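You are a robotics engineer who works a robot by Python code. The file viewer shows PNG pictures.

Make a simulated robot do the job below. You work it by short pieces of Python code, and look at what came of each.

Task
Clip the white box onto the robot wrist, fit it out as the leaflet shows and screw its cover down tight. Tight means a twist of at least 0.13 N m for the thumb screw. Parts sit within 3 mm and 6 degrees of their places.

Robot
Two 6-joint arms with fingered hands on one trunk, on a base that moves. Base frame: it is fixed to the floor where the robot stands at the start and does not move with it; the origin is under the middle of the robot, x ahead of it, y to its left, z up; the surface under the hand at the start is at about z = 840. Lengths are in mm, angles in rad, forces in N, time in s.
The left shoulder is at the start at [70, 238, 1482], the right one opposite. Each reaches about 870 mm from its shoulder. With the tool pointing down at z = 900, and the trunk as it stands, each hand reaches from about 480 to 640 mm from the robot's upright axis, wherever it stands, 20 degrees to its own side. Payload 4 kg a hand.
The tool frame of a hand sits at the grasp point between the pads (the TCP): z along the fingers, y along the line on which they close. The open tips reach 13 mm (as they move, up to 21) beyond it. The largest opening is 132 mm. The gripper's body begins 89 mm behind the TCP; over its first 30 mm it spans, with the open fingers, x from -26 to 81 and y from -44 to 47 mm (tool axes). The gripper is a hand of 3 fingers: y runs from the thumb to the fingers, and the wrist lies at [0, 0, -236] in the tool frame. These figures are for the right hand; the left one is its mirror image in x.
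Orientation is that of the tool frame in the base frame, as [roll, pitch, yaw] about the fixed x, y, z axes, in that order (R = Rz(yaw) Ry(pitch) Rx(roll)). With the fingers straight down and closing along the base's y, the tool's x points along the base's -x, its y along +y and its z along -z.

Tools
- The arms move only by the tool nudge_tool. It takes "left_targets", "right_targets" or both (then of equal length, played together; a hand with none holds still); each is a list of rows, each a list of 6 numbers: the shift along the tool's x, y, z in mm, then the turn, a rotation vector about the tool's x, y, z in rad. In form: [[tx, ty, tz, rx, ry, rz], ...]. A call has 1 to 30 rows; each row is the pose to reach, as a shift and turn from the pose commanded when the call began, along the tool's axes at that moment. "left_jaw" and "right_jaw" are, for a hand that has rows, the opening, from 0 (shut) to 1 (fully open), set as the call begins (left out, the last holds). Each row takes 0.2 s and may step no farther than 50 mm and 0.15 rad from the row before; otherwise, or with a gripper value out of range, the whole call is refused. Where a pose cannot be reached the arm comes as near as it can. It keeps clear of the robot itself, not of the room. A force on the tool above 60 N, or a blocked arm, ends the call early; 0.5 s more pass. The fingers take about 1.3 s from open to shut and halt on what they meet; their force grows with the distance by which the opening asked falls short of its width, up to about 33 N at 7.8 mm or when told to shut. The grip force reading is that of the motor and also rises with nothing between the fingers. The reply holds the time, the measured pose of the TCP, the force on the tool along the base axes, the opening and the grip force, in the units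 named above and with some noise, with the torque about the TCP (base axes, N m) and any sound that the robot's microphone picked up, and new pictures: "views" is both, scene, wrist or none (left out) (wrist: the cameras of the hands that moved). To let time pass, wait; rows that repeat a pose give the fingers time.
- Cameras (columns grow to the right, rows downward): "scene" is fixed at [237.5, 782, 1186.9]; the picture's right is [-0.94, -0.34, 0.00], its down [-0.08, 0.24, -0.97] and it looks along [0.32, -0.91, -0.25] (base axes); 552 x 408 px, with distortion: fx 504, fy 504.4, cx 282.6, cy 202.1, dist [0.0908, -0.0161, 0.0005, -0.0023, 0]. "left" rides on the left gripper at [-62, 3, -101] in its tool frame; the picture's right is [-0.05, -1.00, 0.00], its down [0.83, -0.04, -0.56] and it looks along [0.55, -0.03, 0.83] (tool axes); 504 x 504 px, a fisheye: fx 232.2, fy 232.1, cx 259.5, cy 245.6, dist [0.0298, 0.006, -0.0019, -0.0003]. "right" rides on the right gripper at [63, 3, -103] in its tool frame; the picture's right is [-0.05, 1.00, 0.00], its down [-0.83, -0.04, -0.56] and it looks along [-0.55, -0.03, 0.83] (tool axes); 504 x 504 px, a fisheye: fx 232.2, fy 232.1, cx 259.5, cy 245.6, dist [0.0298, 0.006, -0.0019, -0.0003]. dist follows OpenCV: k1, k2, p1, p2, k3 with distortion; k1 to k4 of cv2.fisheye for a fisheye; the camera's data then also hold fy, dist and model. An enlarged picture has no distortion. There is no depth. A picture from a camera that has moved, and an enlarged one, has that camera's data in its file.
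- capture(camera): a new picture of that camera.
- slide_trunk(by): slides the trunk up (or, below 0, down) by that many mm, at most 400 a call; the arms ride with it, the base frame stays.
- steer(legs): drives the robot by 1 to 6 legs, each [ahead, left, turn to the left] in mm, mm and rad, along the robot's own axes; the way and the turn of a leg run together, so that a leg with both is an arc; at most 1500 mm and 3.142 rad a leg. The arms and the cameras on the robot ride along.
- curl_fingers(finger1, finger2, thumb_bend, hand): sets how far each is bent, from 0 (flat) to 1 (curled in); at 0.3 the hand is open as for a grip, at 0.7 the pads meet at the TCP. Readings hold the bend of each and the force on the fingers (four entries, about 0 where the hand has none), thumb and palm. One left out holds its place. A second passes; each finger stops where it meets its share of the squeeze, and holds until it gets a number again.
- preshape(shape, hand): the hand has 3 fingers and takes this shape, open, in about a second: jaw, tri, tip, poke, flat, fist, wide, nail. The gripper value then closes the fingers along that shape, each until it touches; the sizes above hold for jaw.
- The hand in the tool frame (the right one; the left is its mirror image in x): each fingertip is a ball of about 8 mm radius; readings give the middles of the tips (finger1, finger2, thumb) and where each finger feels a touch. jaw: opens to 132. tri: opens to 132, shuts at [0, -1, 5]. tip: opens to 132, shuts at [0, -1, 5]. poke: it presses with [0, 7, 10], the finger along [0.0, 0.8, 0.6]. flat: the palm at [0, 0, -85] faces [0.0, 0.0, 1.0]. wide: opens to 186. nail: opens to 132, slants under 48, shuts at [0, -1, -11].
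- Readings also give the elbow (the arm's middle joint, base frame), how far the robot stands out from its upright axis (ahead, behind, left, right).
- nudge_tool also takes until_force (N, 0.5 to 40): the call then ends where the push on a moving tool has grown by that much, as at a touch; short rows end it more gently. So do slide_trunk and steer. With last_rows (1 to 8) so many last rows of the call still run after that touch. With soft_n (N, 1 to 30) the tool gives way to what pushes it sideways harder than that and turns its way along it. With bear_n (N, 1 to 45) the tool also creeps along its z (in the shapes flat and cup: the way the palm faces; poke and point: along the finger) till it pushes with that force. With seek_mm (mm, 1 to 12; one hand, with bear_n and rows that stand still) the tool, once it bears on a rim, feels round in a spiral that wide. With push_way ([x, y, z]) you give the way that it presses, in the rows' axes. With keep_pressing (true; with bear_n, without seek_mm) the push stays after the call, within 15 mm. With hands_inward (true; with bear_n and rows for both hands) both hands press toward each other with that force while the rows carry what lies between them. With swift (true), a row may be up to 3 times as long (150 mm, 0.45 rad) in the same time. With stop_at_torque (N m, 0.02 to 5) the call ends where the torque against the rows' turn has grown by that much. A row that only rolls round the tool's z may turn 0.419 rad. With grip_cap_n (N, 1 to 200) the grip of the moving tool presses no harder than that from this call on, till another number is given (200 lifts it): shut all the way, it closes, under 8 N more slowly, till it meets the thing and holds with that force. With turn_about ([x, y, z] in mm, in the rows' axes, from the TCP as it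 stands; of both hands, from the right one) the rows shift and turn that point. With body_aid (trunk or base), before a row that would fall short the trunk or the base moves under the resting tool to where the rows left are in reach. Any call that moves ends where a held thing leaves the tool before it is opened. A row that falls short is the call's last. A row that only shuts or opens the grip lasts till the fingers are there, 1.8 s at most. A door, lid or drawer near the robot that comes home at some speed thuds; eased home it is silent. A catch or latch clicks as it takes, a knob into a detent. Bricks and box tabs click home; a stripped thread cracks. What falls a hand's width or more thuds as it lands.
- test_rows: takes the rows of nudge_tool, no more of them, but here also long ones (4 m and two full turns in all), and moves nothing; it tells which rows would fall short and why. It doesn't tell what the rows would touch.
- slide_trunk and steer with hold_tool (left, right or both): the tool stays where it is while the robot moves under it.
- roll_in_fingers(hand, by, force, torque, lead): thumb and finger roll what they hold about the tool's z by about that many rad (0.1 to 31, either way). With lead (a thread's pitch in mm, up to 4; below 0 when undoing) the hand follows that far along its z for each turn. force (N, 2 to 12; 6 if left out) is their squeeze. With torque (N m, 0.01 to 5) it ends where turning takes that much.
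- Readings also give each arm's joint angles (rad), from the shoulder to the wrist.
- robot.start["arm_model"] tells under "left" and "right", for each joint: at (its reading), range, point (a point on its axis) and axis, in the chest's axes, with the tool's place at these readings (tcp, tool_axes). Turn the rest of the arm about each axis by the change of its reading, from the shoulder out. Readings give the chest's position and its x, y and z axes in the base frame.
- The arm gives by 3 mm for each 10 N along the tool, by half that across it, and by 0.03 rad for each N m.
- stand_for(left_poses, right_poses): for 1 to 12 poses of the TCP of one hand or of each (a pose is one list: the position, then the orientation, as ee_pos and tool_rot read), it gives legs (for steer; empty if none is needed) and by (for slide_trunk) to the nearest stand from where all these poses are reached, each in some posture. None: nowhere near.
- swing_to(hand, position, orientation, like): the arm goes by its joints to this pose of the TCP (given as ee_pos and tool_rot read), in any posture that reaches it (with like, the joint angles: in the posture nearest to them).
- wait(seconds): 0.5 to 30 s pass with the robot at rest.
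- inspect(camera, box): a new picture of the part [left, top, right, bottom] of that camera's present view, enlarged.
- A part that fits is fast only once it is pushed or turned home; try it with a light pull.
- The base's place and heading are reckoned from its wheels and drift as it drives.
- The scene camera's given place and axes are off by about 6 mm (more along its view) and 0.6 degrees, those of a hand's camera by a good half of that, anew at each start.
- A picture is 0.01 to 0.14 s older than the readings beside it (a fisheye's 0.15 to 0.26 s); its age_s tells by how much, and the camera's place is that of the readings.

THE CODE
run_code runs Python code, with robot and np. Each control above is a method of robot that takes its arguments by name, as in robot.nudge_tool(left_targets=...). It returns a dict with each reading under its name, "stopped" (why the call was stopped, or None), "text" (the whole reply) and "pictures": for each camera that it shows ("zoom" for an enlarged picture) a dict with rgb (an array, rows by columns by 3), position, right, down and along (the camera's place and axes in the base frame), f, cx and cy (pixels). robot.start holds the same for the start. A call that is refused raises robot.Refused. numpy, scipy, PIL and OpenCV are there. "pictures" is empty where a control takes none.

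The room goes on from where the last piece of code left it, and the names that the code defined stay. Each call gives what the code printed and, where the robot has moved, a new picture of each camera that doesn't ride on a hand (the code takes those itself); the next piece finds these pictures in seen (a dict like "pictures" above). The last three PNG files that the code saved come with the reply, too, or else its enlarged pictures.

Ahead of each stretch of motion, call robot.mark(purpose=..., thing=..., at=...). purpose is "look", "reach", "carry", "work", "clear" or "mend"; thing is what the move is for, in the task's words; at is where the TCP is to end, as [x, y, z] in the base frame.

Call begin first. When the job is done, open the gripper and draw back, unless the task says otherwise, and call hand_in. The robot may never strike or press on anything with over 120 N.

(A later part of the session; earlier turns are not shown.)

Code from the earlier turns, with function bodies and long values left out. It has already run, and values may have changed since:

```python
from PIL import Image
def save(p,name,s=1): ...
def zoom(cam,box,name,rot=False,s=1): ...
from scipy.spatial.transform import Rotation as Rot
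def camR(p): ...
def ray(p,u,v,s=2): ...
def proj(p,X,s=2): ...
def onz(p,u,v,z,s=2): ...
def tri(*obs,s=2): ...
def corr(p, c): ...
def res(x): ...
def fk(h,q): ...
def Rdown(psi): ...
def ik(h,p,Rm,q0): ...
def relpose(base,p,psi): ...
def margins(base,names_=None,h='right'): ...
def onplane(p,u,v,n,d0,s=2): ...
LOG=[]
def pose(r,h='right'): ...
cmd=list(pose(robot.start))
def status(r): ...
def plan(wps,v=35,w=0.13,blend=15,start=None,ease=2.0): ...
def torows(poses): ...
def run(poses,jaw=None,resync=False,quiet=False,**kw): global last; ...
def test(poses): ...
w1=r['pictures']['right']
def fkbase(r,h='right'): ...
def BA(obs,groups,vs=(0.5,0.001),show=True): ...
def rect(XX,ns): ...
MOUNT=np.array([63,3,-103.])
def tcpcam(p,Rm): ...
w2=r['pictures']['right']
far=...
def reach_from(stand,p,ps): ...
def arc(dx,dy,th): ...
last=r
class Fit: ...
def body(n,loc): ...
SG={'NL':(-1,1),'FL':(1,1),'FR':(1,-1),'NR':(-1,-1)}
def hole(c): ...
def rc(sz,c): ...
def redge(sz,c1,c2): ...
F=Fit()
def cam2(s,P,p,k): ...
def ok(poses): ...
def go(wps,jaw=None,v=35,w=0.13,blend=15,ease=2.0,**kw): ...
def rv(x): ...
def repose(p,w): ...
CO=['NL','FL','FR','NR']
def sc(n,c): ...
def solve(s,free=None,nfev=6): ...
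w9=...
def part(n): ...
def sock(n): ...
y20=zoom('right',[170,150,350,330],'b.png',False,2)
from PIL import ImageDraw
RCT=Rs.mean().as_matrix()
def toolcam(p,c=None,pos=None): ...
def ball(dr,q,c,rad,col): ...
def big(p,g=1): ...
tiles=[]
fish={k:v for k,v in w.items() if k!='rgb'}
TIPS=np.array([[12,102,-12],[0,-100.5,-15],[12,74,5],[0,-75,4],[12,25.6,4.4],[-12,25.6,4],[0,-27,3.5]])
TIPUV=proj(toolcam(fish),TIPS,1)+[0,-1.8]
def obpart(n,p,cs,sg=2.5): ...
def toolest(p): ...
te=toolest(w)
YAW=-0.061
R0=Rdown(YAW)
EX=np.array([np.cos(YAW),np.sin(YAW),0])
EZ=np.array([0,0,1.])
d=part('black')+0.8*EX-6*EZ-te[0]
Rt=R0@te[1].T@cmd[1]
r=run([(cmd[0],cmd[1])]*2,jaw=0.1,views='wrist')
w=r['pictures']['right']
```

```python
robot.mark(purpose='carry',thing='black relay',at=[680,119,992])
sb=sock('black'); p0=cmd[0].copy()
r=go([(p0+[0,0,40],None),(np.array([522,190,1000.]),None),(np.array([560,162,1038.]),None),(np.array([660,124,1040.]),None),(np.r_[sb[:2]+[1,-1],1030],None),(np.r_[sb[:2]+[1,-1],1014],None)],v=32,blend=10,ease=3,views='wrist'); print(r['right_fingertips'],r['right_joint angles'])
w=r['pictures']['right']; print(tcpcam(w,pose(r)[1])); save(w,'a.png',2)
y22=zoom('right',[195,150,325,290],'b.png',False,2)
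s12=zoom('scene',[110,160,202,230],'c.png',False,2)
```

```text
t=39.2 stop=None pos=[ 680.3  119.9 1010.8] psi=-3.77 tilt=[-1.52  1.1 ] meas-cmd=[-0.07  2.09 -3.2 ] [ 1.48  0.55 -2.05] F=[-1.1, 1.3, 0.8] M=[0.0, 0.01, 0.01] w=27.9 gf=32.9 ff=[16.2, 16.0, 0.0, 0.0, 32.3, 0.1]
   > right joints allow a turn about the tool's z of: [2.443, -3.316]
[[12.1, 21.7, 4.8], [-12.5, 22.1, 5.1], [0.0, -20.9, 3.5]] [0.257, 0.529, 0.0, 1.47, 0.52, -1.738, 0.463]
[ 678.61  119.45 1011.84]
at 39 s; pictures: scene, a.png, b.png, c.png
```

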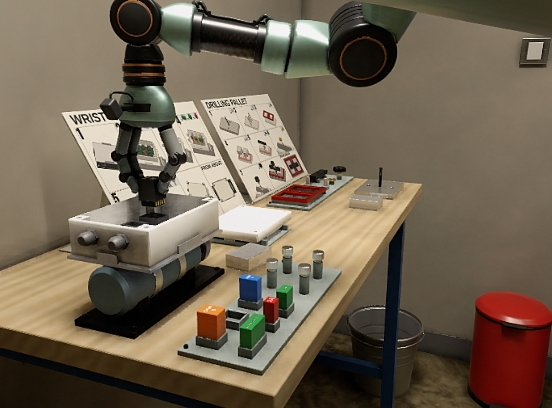

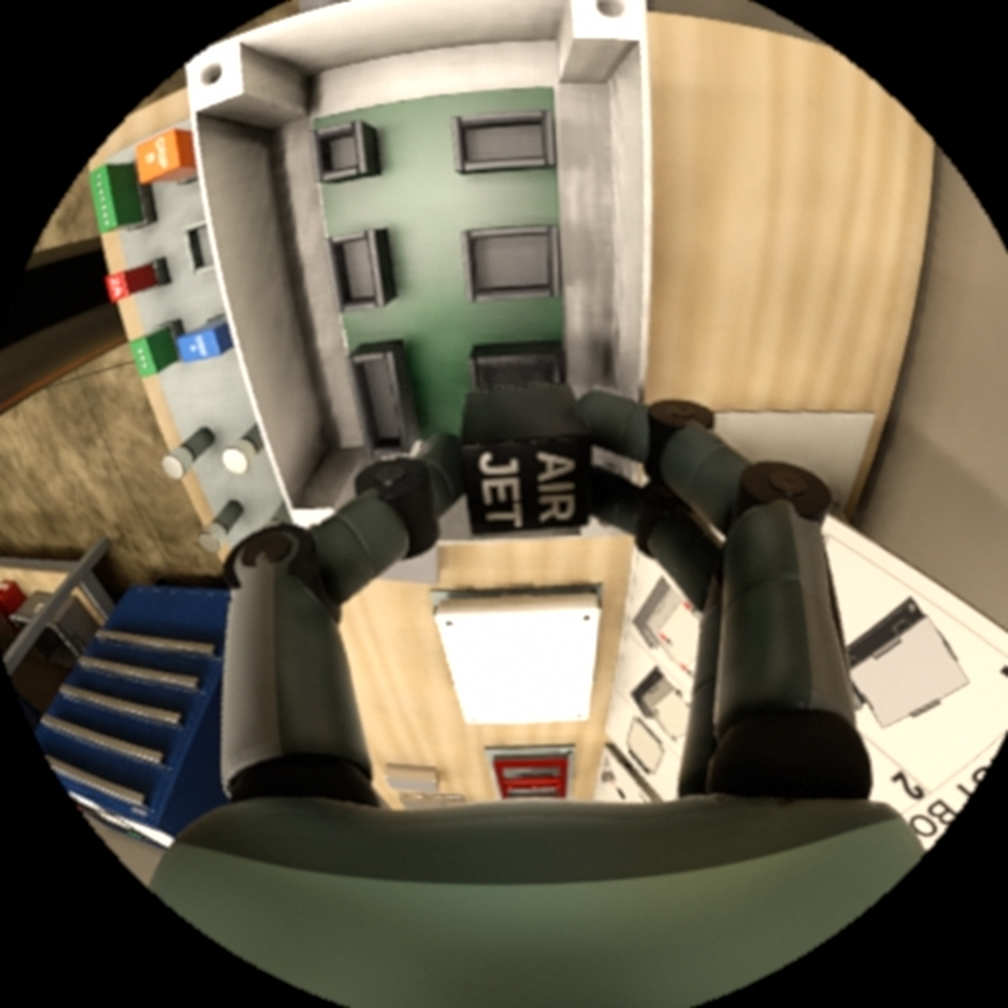

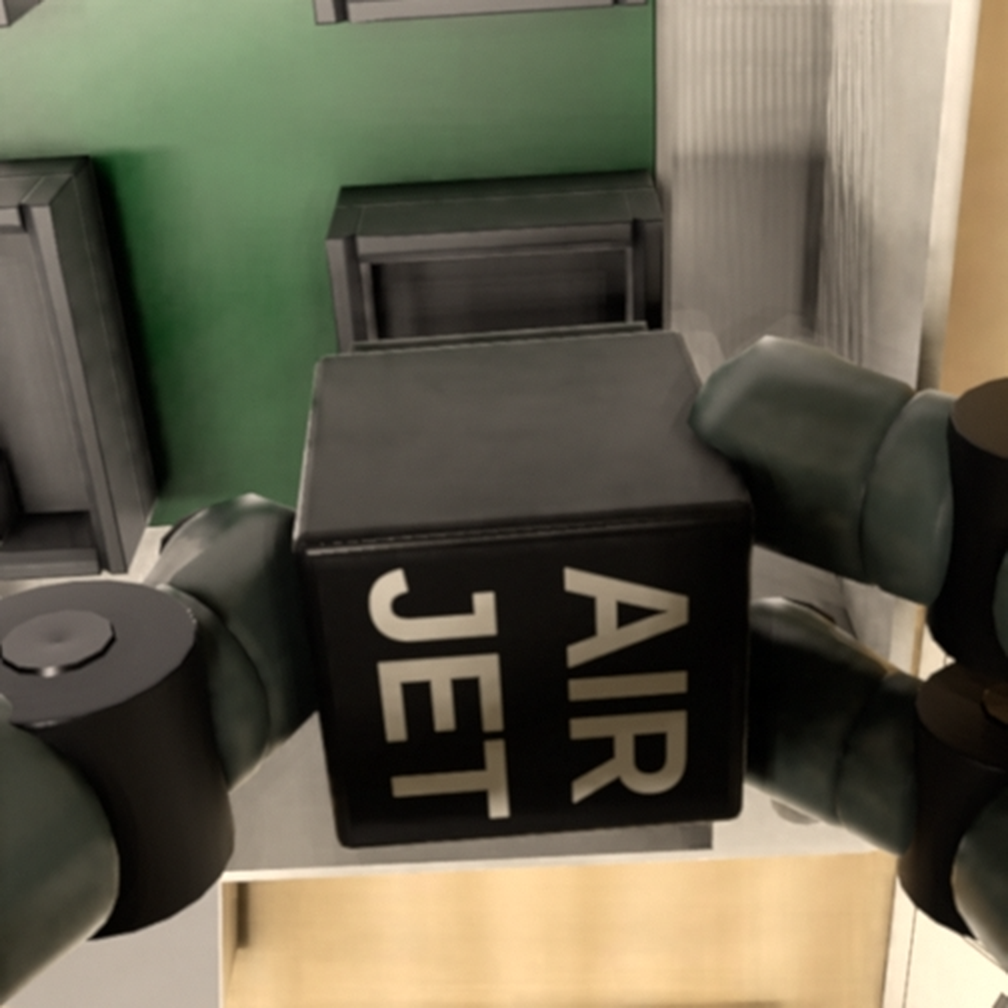

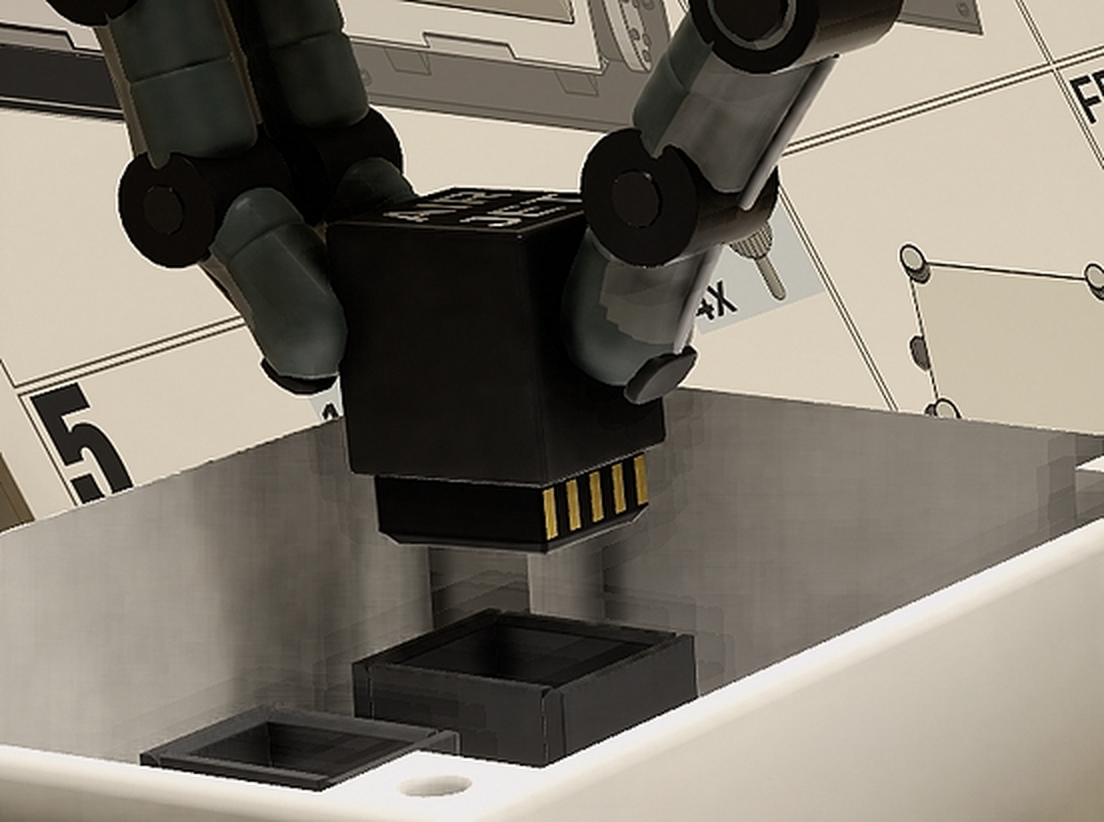

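```python
DIM={'black':(31,27),'orange':(28,21),'blue':(28,15),'g7':(15,39),'g3':(15,24),'red':(15,15)}
def pc(n,c,lev):
    a,b=DIM[n]
    def f(P):
        H=P['H'+n]
        if lev==0: return [(a/2-.2)*SG[c][0],(b/2-.2)*SG[c][1],-.2]
        if lev==1: return [(a/2-.2)*SG[c][0],(b/2-.2)*SG[c][1],-H[0]]
        return [(a/2-H[2])*SG[c][0],(b/2-H[2])*SG[c][1],-H[0]-H[1]]
    return f
def local(n,key,p,top=None,bot=None,foot=None,socks={},S=None,stop=None,sbot=None,sfoot=None,extra=(),H=(35,9,2),Hs=(3,2,1)):
    G=Fit(); G.p=dict(F.p); G.mu=dict(F.mu); G.sig={k:None for k in F.p}
    te=toolest(p); G.add(key,np.r_[te[0]+[0,0,8],0,0,YAW],[5,5,8,.05,.05,.05]); G.add('H'+n,H,Hs)
    G.p.pop(G.vk(p),None)
    G.add(G.vk(p),np.zeros(6),[1.2]*3+[.002]*3)
    for k,pic,ds in (('R',p,(top,bot,foot)),('S',S,(stop,sbot,sfoot))):
        for lev,dd in enumerate(ds):
            for c,uv in (dd or {}).items(): G.ob(f'{c}{lev}',body(key,pc(n,c,lev)),k,pic,*uv,3)
    for (m,c),uv in socks.items(): G.ob('S'+m+c,body('boxP',sc('S'+m,c)),'R',p,*uv,2)
    for nm,f,pic,uv,sg in extra: G.ob(nm,f,'R',pic,*uv,sg)
    print('cost',round(G.solve([key,'H'+n,G.vk(p)]),1)); G.report(3.5,[key,'H'+n,G.vk(p)])
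    b=G.p[key]; H=G.p['H'+n]; ft=body(key,[0,0,-H[0]-H[1]-1.5])(G.p)
    q=corr(p,G.p[G.vk(p)]); Rm=camR(q).T@RCT.T; tcp=np.array(q['position'])-Rm@MOUNT
    print('foot-socket',ft-sock(n),'rot',(b[3:]-[0,0,F.p['boxP'][3]])*1000,'tcp',tcp,'top in tool',Rm.T@(b[:3]-tcp))
    return dict(ft=ft,R=rv(b[3:]),tcp=tcp,Rm=Rm,G=G)
hp=lambda c:body('boxP',hole(c))
m=local('black','hb',y22,top=dict(NL=(294,541),FL=(751,505),FR=(742,817),NR=(341,847)),bot=dict(NL=(317,357),FL=(681,332)),foot=dict(NL=(353,343),FL=(646,323)),
 socks={('black','NL'):(328,238),('black','FL'):(664,221),('g7','FL'):(50,205),('g7','FR'):(127,572),('orange','NR'):(316,25)},
 S=s12,stop=dict(FL=(327,224),NL=(529,236),FR=(452,187)),sbot=dict(FL=(351,473),NL=(545,486),NR=(665,439)),sfoot=dict(FL=(380,532),NL=(545,542),NR=(648,503)),
 extra=[('hNL',hp('NL'),w,(211,74),1.5),('hFL',hp('FL'),w,(609,7),1.5)])
q=F.cam(F.p,s12,'S'); print([proj(q,body('boxP',sc('Sblack',c))(F.p))[0].round(0).tolist() for c in CO], proj(q,hp('NL')(F.p)))
```

```text
cost 30.3
[('FL0', 'R', [-6.9, 1.8]), ('FR0', 'R', [-5.1, -2.0]), ('NL1', 'R', [7.4, 1.9]), ('NL0', 'S', [-8.2, -2.0]), ('hNL', 'R', [-1.3, -3.6]), ('hFL', 'R', [4.0, -4.3])]
hb [ 681.3   118.74 1019.86   -3.5    37.96  -51.11] +- [0.17 0.21 0.23 5.62 4.74 5.51]
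Hblack [33.92  8.37  2.14] +- [0.3  0.31 0.12]
v685.9_182.0_1114.9 [ 0.92 -0.02 -0.37  1.08 -0.04 -0.36] +- [0.3  0.3  0.33 1.79 1.73 1.52]
foot-socket [ 0.27 -0.18 17.11] rot [-3.5  37.96  9.7 ] tcp [ 679.78  119.72 1012.02] top in tool [-0.85  1.58 -7.84]
[[561.0, 693.0], [351.0, 664.0], [489.0, 608.0], [694.0, 636.0]] [[433.37 785.55]]
at 39 s; pictures: none, as the robot has not moved
```

```python
def align(n,m,h=3,frac=1.0):
    dR=Rot.from_rotvec(frac*Rot.from_matrix(rv([0,0,F.p['boxP'][3]])@m['R'].T).as_rotvec()).as_matrix()
    tcp=sock(n)+[0,0,h]+dR@(m['tcp']-m['ft'])
    return cmd[0]+tcp-m['tcp'],dR@cmd[1]
p1,R1=align('black',m,4)
pp=plan([(p1,R1)],v=5,w=0.02,ease=1)+[(p1-[0,0,z],R1) for z in (3,6,9,12,15,17)]
r=run(pp,until_force=6,views='wrist'); print(r['right_fingertips'])
w=r['pictures']['right']; print(tcpcam(w,pose(r)[1]))
y22=zoom('right',[195,150,325,290],'b.png',False,2)
s12=zoom('scene',[110,170,202,240],'c.png',False,2)
```

```text
t=41.7 stop=stopped in row 10 (right hand): the force on the tool changed by as much as was asked; the commanded pose now lies on the row's line, as far along as the tool got pos=[678.5 117.8 989.6] psi=-4.29 tilt=[44.68 -0.34] meas-cmd=[-0.24 -0.11  5.72] [-2.08 -7.62 -1.45] F=[0.0, 0.0, 0.3] M=[0.01, 0.02, 0.01] w=27.7 gf=33.3 ff=[15.6, 17.2, 0.0, 0.1, 32.7, 0.1]
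   > right joints allow a turn about the tool's z of: [2.443, -3.316]
   > stopped in row 10 (right hand): the force on the tool changed by as much as was asked; the commanded pose now lies on the row's line, as far along as the tool got
[[12.1, 21.7, 4.8], [-12.5, 22.1, 5.1], [0.0, -20.9, 3.5]]
[678.91 117.77 991.28]
at 42 s; pictures: scene, b.png, c.png
```

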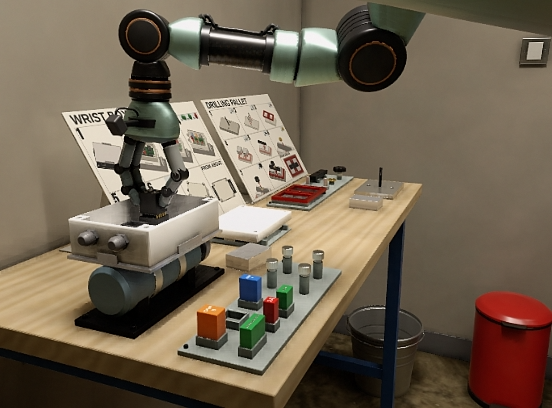

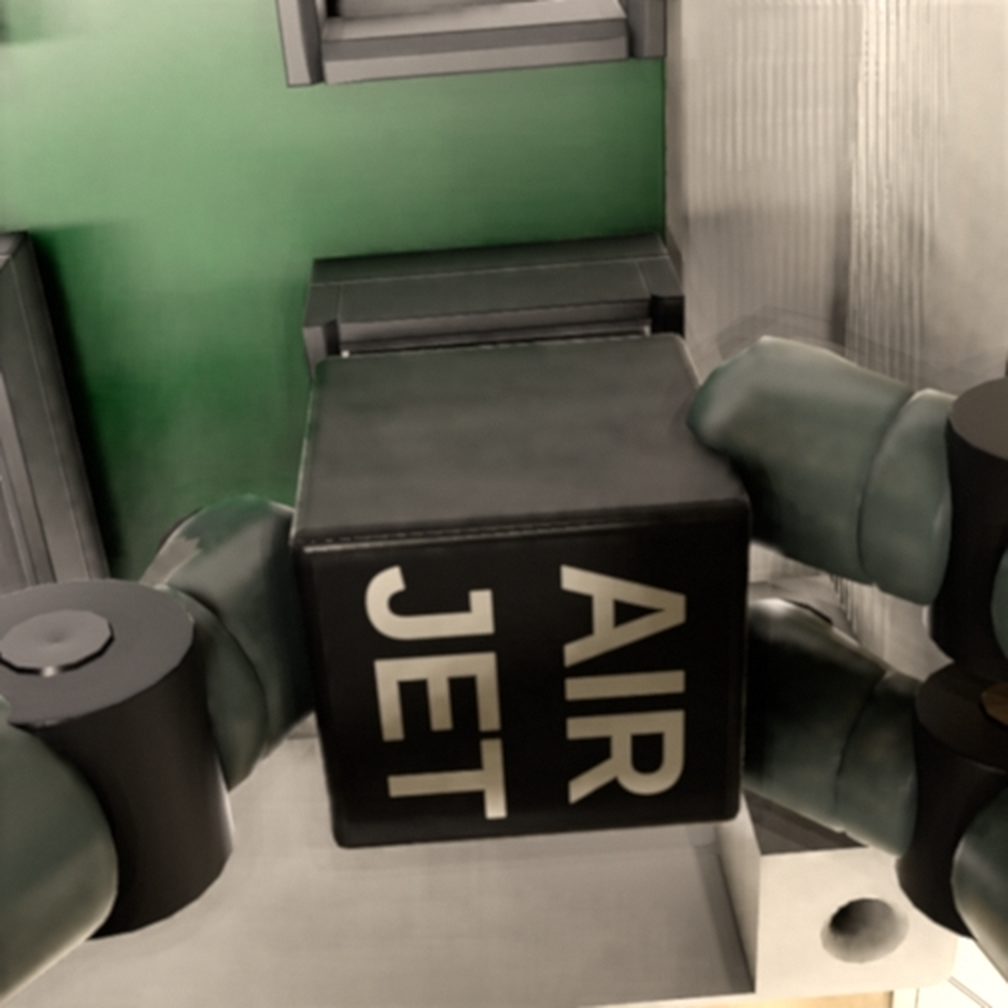

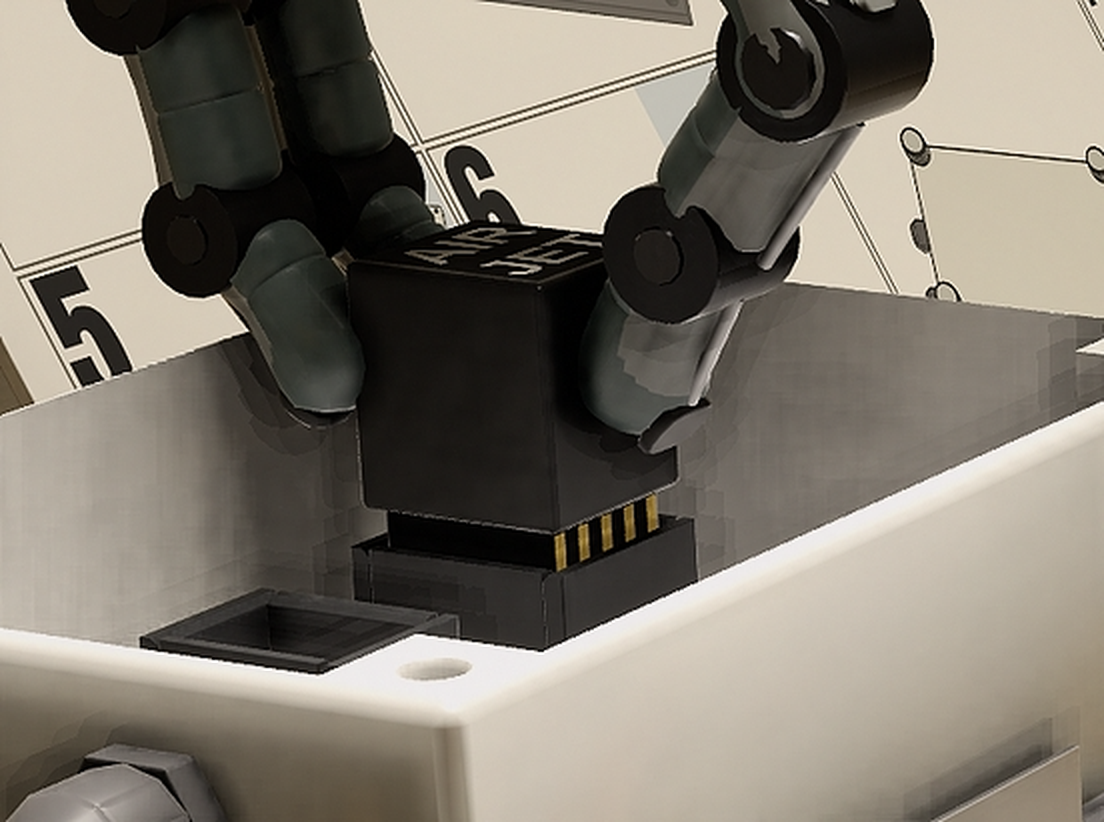

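```python
robot.mark(purpose='work',thing='black relay',at=[679,118,984])
r=run([(cmd[0],cmd[1])]*6,bear_n=18,views='wrist'); print(r['right_fingertips'])
w=r['pictures']['right']; print(tcpcam(w,pose(r)[1]))
y22=zoom('right',[195,150,325,290],'b.png',False,2)
s12=zoom('scene',[110,170,202,240],'c.png',False,2)
```

```text
t=43.4 stop=None pos=[679.3 118.  984. ] psi=-4.19 tilt=[52.86  2.15] meas-cmd=[ 0.8  0.2 -5.6] [  0.34 -15.82   0.49] F=[-1.8, -2.1, 17.1] M=[-0.03, -0.18, 0.01] w=28.0 gf=33.4 ff=[21.0, 21.3, 0.1, 0.0, 35.0, 0.1]
   > right joints allow a turn about the tool's z of: [2.443, -3.316]
   > heard: snap
[[11.6, 20.6, 5.6], [-12.4, 21.3, 4.0], [0.0, -20.9, 3.5]]
[678.28 118.71 984.31]
at 43 s; pictures: scene, b.png, c.png
```

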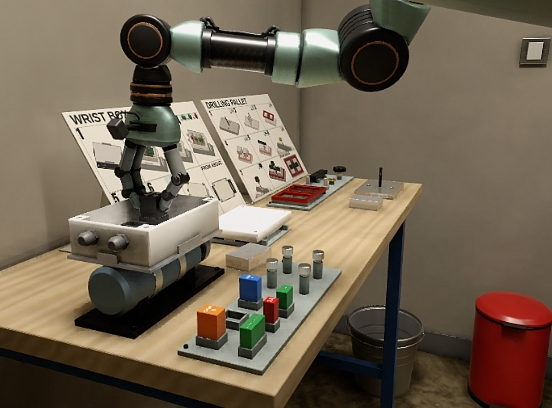

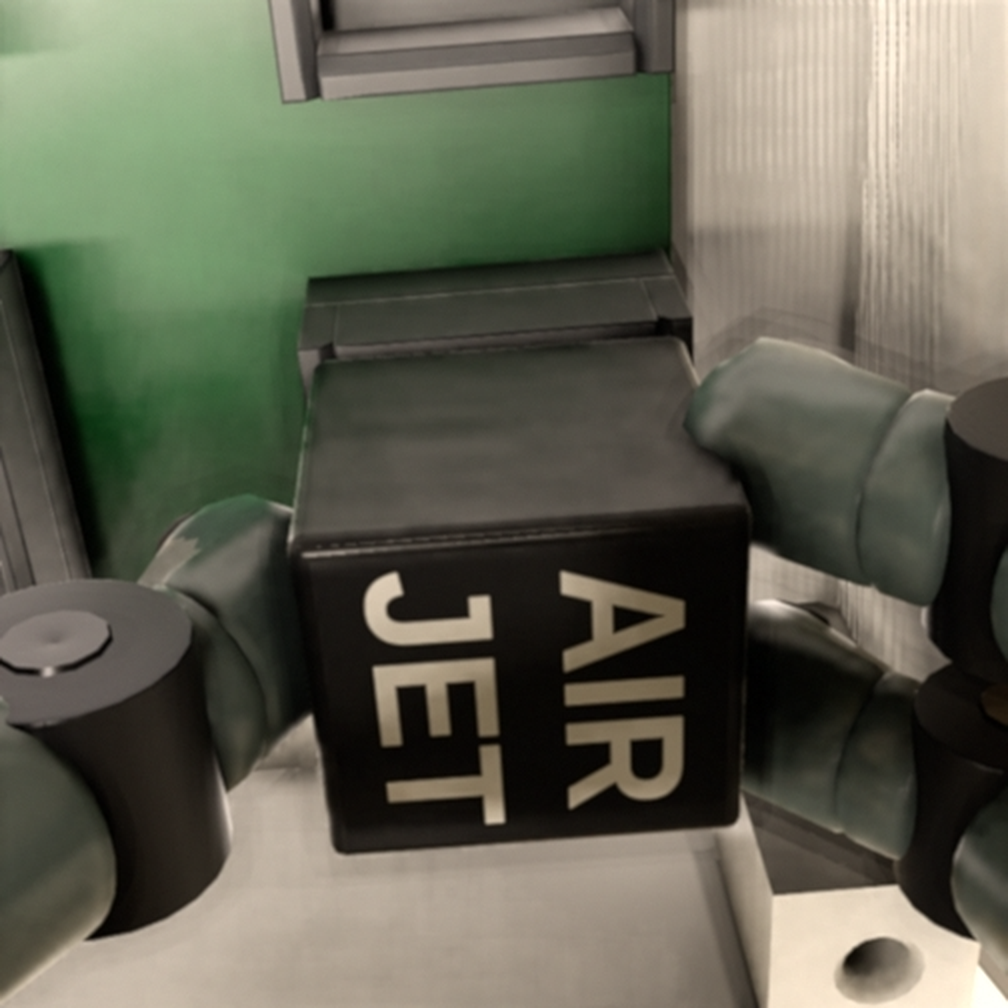

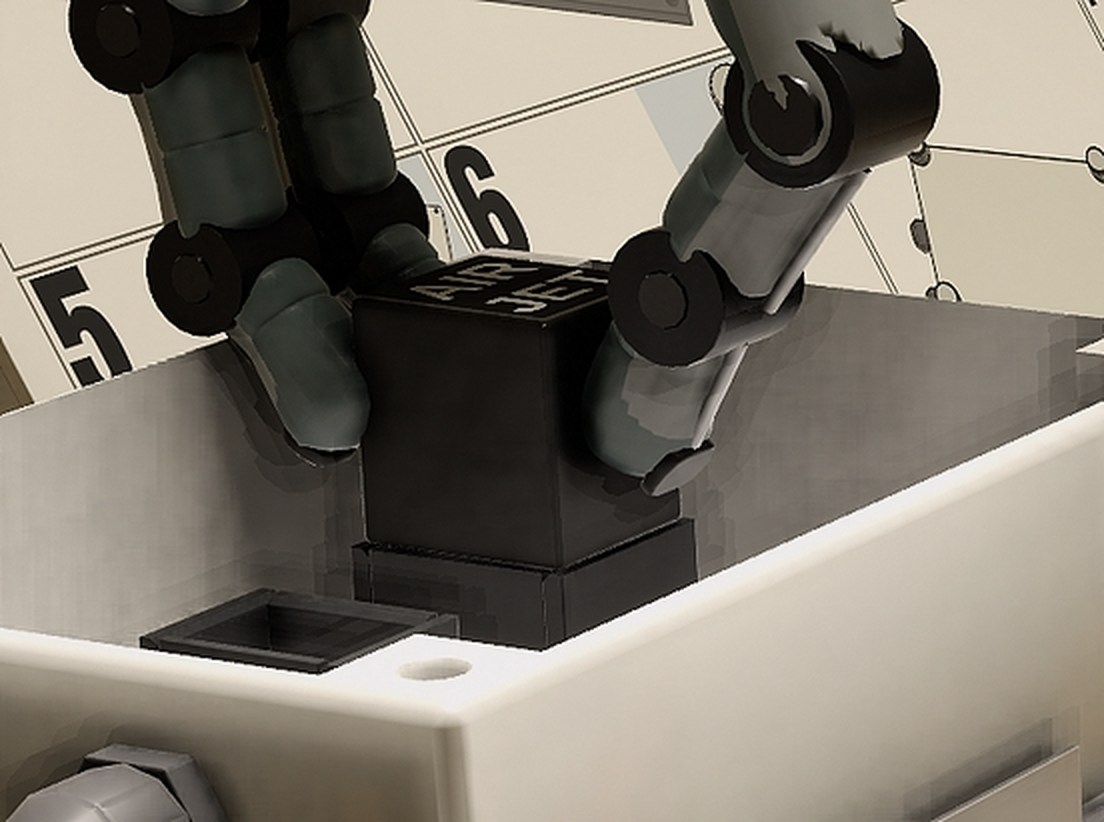

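```python
def unload(extra=1.5):
    f=last['right_wrist_force'][2]; dz=f/2.0+extra; p0=cmd[0].copy()
    return run([(p0+[0,0,dz*.6],cmd[1]),(p0+[0,0,dz],cmd[1])],resync=True)
def leave_to(n,thing,jaw,hz=25,via=((560,185,1016),)):
    p0=cmd[0].copy(); pb=part(n)+0.8*EX
    robot.mark(purpose='reach',thing=thing,at=(pb-[0,0,4]).round(0).tolist())
    pp=[(p0+[0,0,.5],cmd[1]),(p0+[0,0,4],cmd[1])]
    pp+=plan([(np.r_[p0[:2],1022],cmd[1])]+[(np.array(v,float),R0) for v in via]+[(np.r_[pb[:2],965],R0),(pb+[0,0,hz],R0)],v=34,blend=12,start=pp[-1])
    ok(pp); r=run(pp,jaw=jaw/132,views='wrist'); w=r['pictures']['right']; print(r['right_fingertips'],tcpcam(w,pose(r)[1])); return r,w
robot.mark(purpose='clear',thing='black relay',at=[679,118,1020])
r=unload()
r,w=leave_to('orange','orange relay',37,via=((640,150,1022),(535,230,1008)))
yo=zoom('right',[150,150,350,330],'b.png',False,2)
s12=zoom('scene',[110,170,202,240],'c.png',False,2)
```

```text
t=44.1 stop=None pos=[678.5 119.3 985. ] psi=-4.24 tilt=[40.77  0.99] meas-cmd=[-0.8   1.3  -9.05] [-0.78 -3.7  -0.44] F=[-0.9, -1.2, -3.8] M=[-0.05, -0.11, 0.05] w=28.4 gf=33.8 ff=[19.4, 19.3, 0.1, 0.1, 33.2, 0.0]
   > right joints allow a turn about the tool's z of: [2.443, -3.316]
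t=47.9 stop=None pos=[509.1 262.1 918.5] psi=-3.83 tilt=[-3.32  4.23] meas-cmd=[-0.42  0.62  0.56] [ 4.22  3.33 -5.79] F=[0.0, -0.4, 1.3] M=[-0.03, -0.02, 0.0] w=37.5 gf=0.0 ff=[0.1, 0.0, 0.0, 0.1, 0.1, 0.0]
   > right joints allow a turn about the tool's z of: [2.443, -3.491]
[[12.4, 27.0, 6.3], [-11.9, 25.8, 4.8], [0.0, -27.0, 3.5]] [509.66 262.88 917.66]
at 48 s; pictures: scene, b.png, c.png
```

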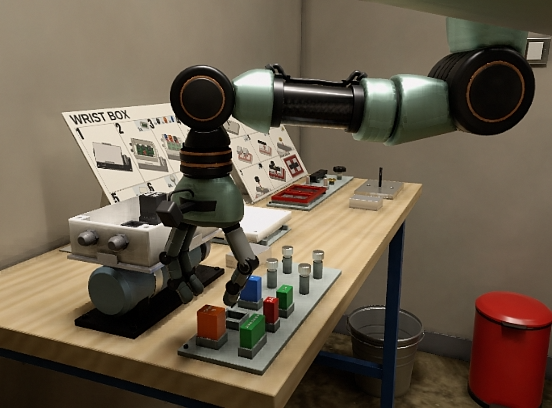

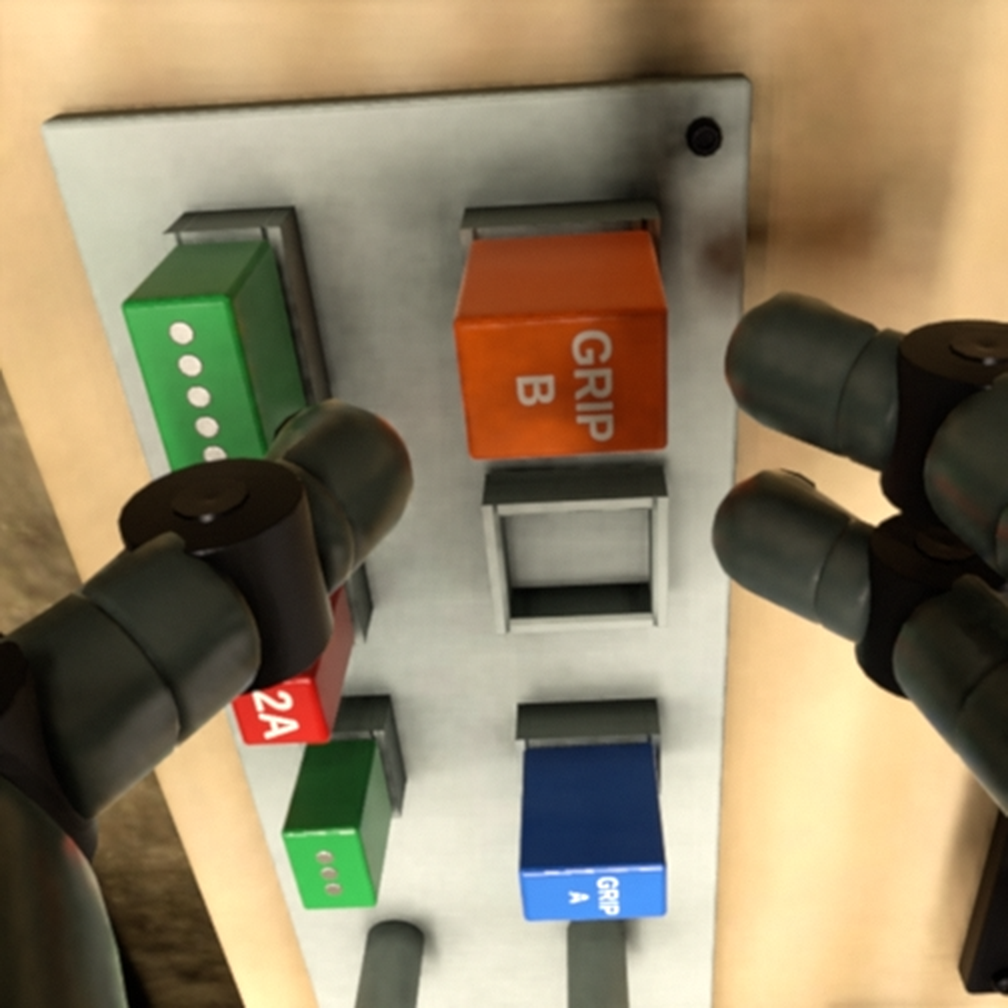

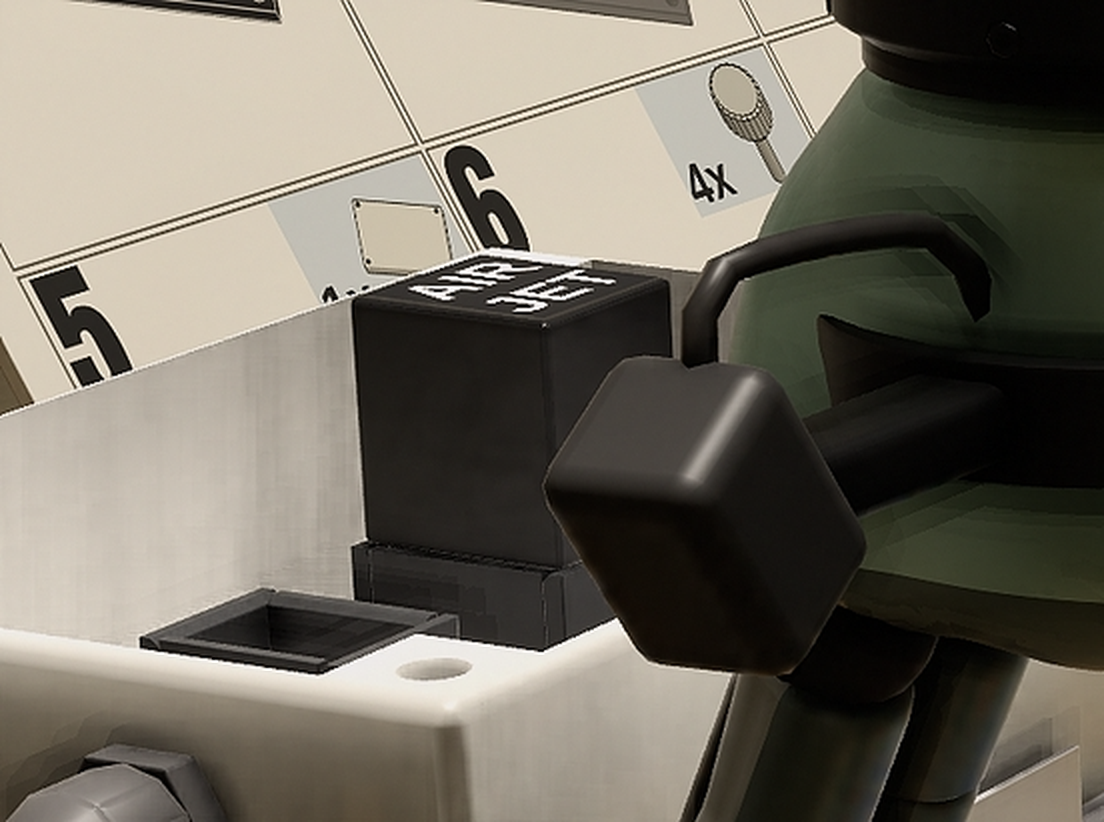

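```python
def trayfit(n,p,parts,tray={},screws={}):
    G=Fit(); G.p=dict(F.p); G.mu=dict(F.mu); G.sig={k:None for k in F.p}; G.p.pop(G.vk(p),None)
    G.add(G.vk(p),np.zeros(6),[1.3]*3+[.002]*3); free=[G.vk(p)]
    if n in DIM: G.add('P'+n,F.p['P'+n],[.4,.4,.2,.3,.3]); free.append('P'+n)
    else: G.add(n,F.p[n],[.4,.4,.2]); free.append(n)
    for m_,cs in parts.items():
        for c,uv in cs.items(): G.ob(m_+c,body('tray',sc('P'+m_,c)),'R',p,*uv,2.5)
    for c,uv in tray.items(): G.ob('t'+c,body('tray',rc('tsz',c)),'R',p,*uv,3)
    for m_,uv in screws.items(): G.ob(m_,(lambda k:lambda P:P[k])(m_),'R',p,*uv,2.5)
    print('cost',round(G.solve(free),1)); G.report(4,free)
    q=corr(p,G.p[G.vk(p)]); Rm=camR(q).T@RCT.T; tcp=np.array(q['position'])-Rm@MOUNT
    X=body('tray',G.p['P'+n][:3])(G.p) if n in DIM else G.p[n]
    print('part-tcp',X-tcp,'rot',Rot.from_matrix(Rm@R0.T).as_rotvec()*1000); return X,tcp,Rm
def pick(fit,depth,jaw,off=0.6,**kw):
    X,tcp,Rm=fit; d=X+off*EX-depth*EZ-tcp; Rt=R0@Rm.T@cmd[1]
    go([(cmd[0]+[d[0],d[1],-9],Rt),(cmd[0]+d,Rt)],v=12,blend=3,ease=1.5)
    r=run([(cmd[0],cmd[1])]*2,jaw=jaw,views='wrist',**kw); print(r['right_fingertips'],r['right_bend']); return r
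ft=trayfit('orange',yo,dict(orange=dict(NL=(453,318),FL=(668,308),FR=(667,450),NR=(471,459)),g7=dict(NL=(122,302),FL=(232,297)),blue=dict(NL=(520,871),FL=(665,866),FR=(666,916),NR=(524,921)),g3=dict(NL=(282,833),FL=(359,829),FR=(377,906),NR=(305,909)),red=dict(FR=(330,742),NR=(244,744))),dict(NL=(42,123),FL=(751,82)))
assert np.abs((ft[0]-ft[1])[:2]).max()<4
r=pick(ft,3.5,0.05)
y21=zoom('right',[170,150,350,330],'b.png',False,2)
s11=zoom('scene',[160,265,270,355],'c.png',False,2)
```

```text
cost 8.6
[('g7FL', 'R', [-5.1, 0.8])]
v517.2_325.1_1020.9 [-1.31  1.96 -2.38 -1.1  -0.54  0.26] +- [0.36 0.36 0.34 1.71 1.79 1.41]
Porange [ 25.87 134.97  46.99  28.19  21.78] +- [0.21 0.23 0.2  0.23 0.24]
part-tcp [  0.18  -0.9  -27.94] rot [ 1.84  2.94 -4.65]
t=49.2 stop=None pos=[510.1 260.3 887.7] psi=-3.43 tilt=[ 7.52 -1.45] meas-cmd=[-0.2  -0.24  1.2 ] [ 0.4  -4.59 -3.44] F=[-1.0, -1.2, 0.9] M=[-0.01, -0.02, 0.02] w=37.5 gf=0.0 ff=[0.0, 0.1, 0.0, 0.0, 0.0, 0.0]
   > right joints allow a turn about the tool's z of: [2.443, -3.491]
t=50.4 stop=None pos=[510.3 260.6 887.6] psi=-3.43 tilt=[ 7.52 -1.45] meas-cmd=[0.   0.06 1.1 ] [ 0.4  -4.59 -3.44] F=[0.1, 0.5, 0.0] M=[0.01, -0.01, 0.0] w=24.4 gf=33.2 ff=[16.0, 15.1, 0.0, 0.0, 31.2, 0.0]
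   > right joints allow a turn about the tool's z of: [2.443, -3.491]
[[11.9, 20.1, 4.4], [-12.4, 20.3, 5.0], [-0.4, -19.2, 1.8]] [0.63, 0.63, 0.63]
at 50 s; pictures: scene, b.png, c.png
```

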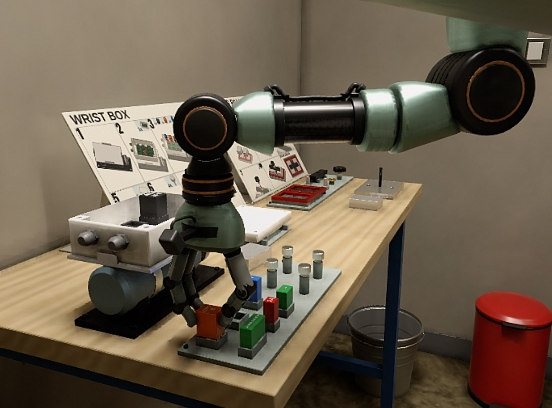

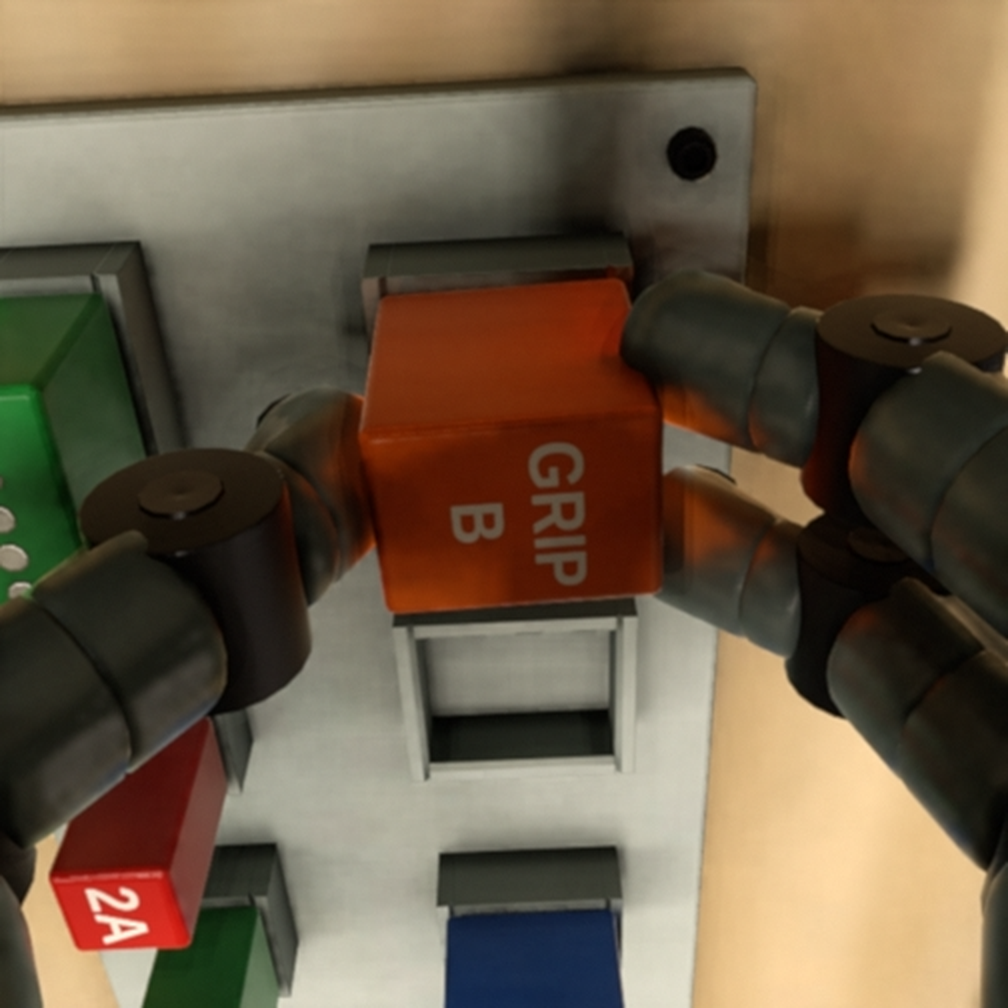

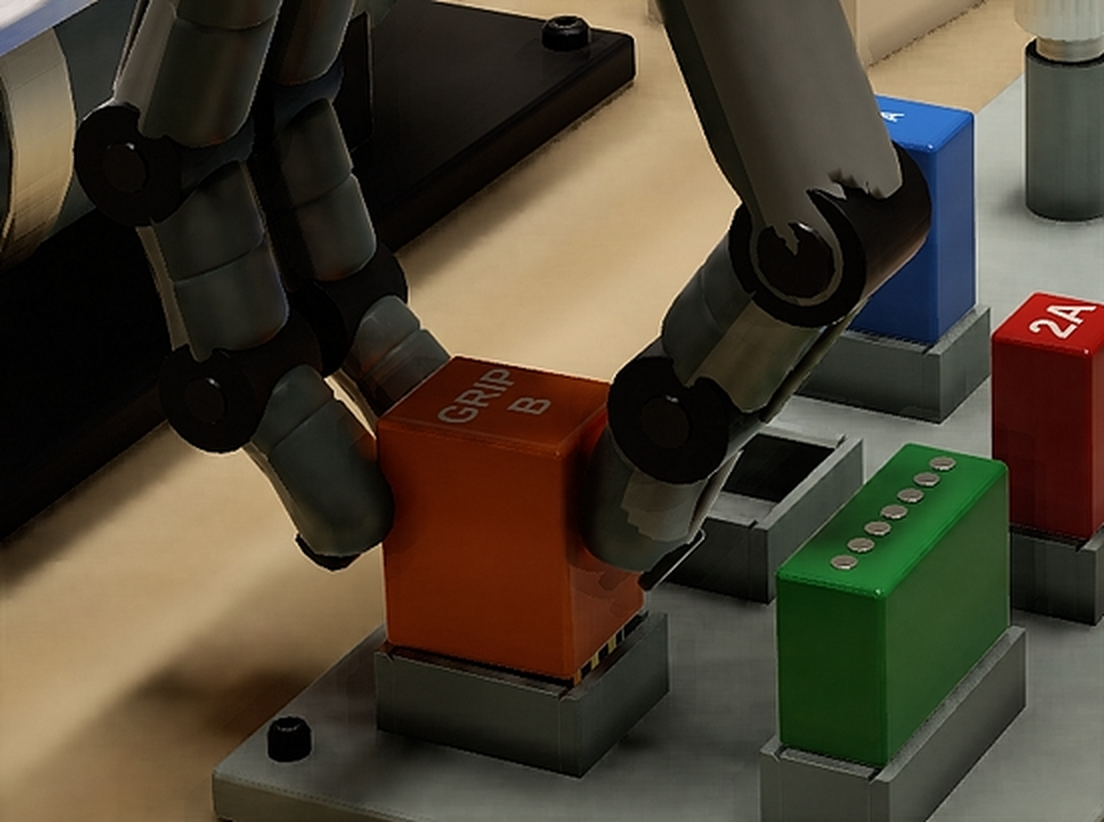

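```python
def carry(n,thing,via,zh,zc=1038,dx=(0,0),pre=None):
    sb=sock(n); p0=cmd[0].copy(); Rt=R0 if pre is None else pre
    robot.mark(purpose='carry',thing=thing,at=[round(sb[0]),round(sb[1]),round(zh-24)])
    e=sb[:2]+dx
    r=go([(p0+[0,0,45],None)]+[(np.array(v,float),Rt) for v in via]+[(np.r_[e-[12,0],zc],Rt),(np.r_[e,zc-12],Rt),(np.r_[e,zh],Rt)],v=32,blend=9,ease=3,views='wrist')
    w=r['pictures']['right']; print(r['right_fingertips'],tcpcam(w,pose(r)[1])); return r,w
r,w=carry('orange','orange relay',[(520,222,1000),(558,175,1037)],1009,pre=rv([0,-.02,0])@R0)
y22=zoom('right',[195,130,325,290],'b.png',False,2)
s12=zoom('scene',[95,165,187,235],'c.png',False,2); save(w,'a.png',2)
```

```text
t=53.7 stop=None pos=[ 680.8  165.9 1010.9] psi=-3.54 tilt=[20.74  1.72] meas-cmd=[-1.49  0.28  1.9 ] [ 1.74 -0.74 -0.81] F=[-0.9, 0.8, -0.7] M=[-0.01, -0.01, -0.02] w=24.4 gf=32.6 ff=[15.4, 15.1, 0.0, 0.0, 30.6, 0.0]
   > right joints allow a turn about the tool's z of: [2.443, -3.316]
[[11.9, 20.1, 4.4], [-12.4, 20.3, 5.0], [-0.4, -19.2, 1.8]] [ 681.55  165.38 1011.07]
at 54 s; pictures: scene, b.png, c.png, a.png
```

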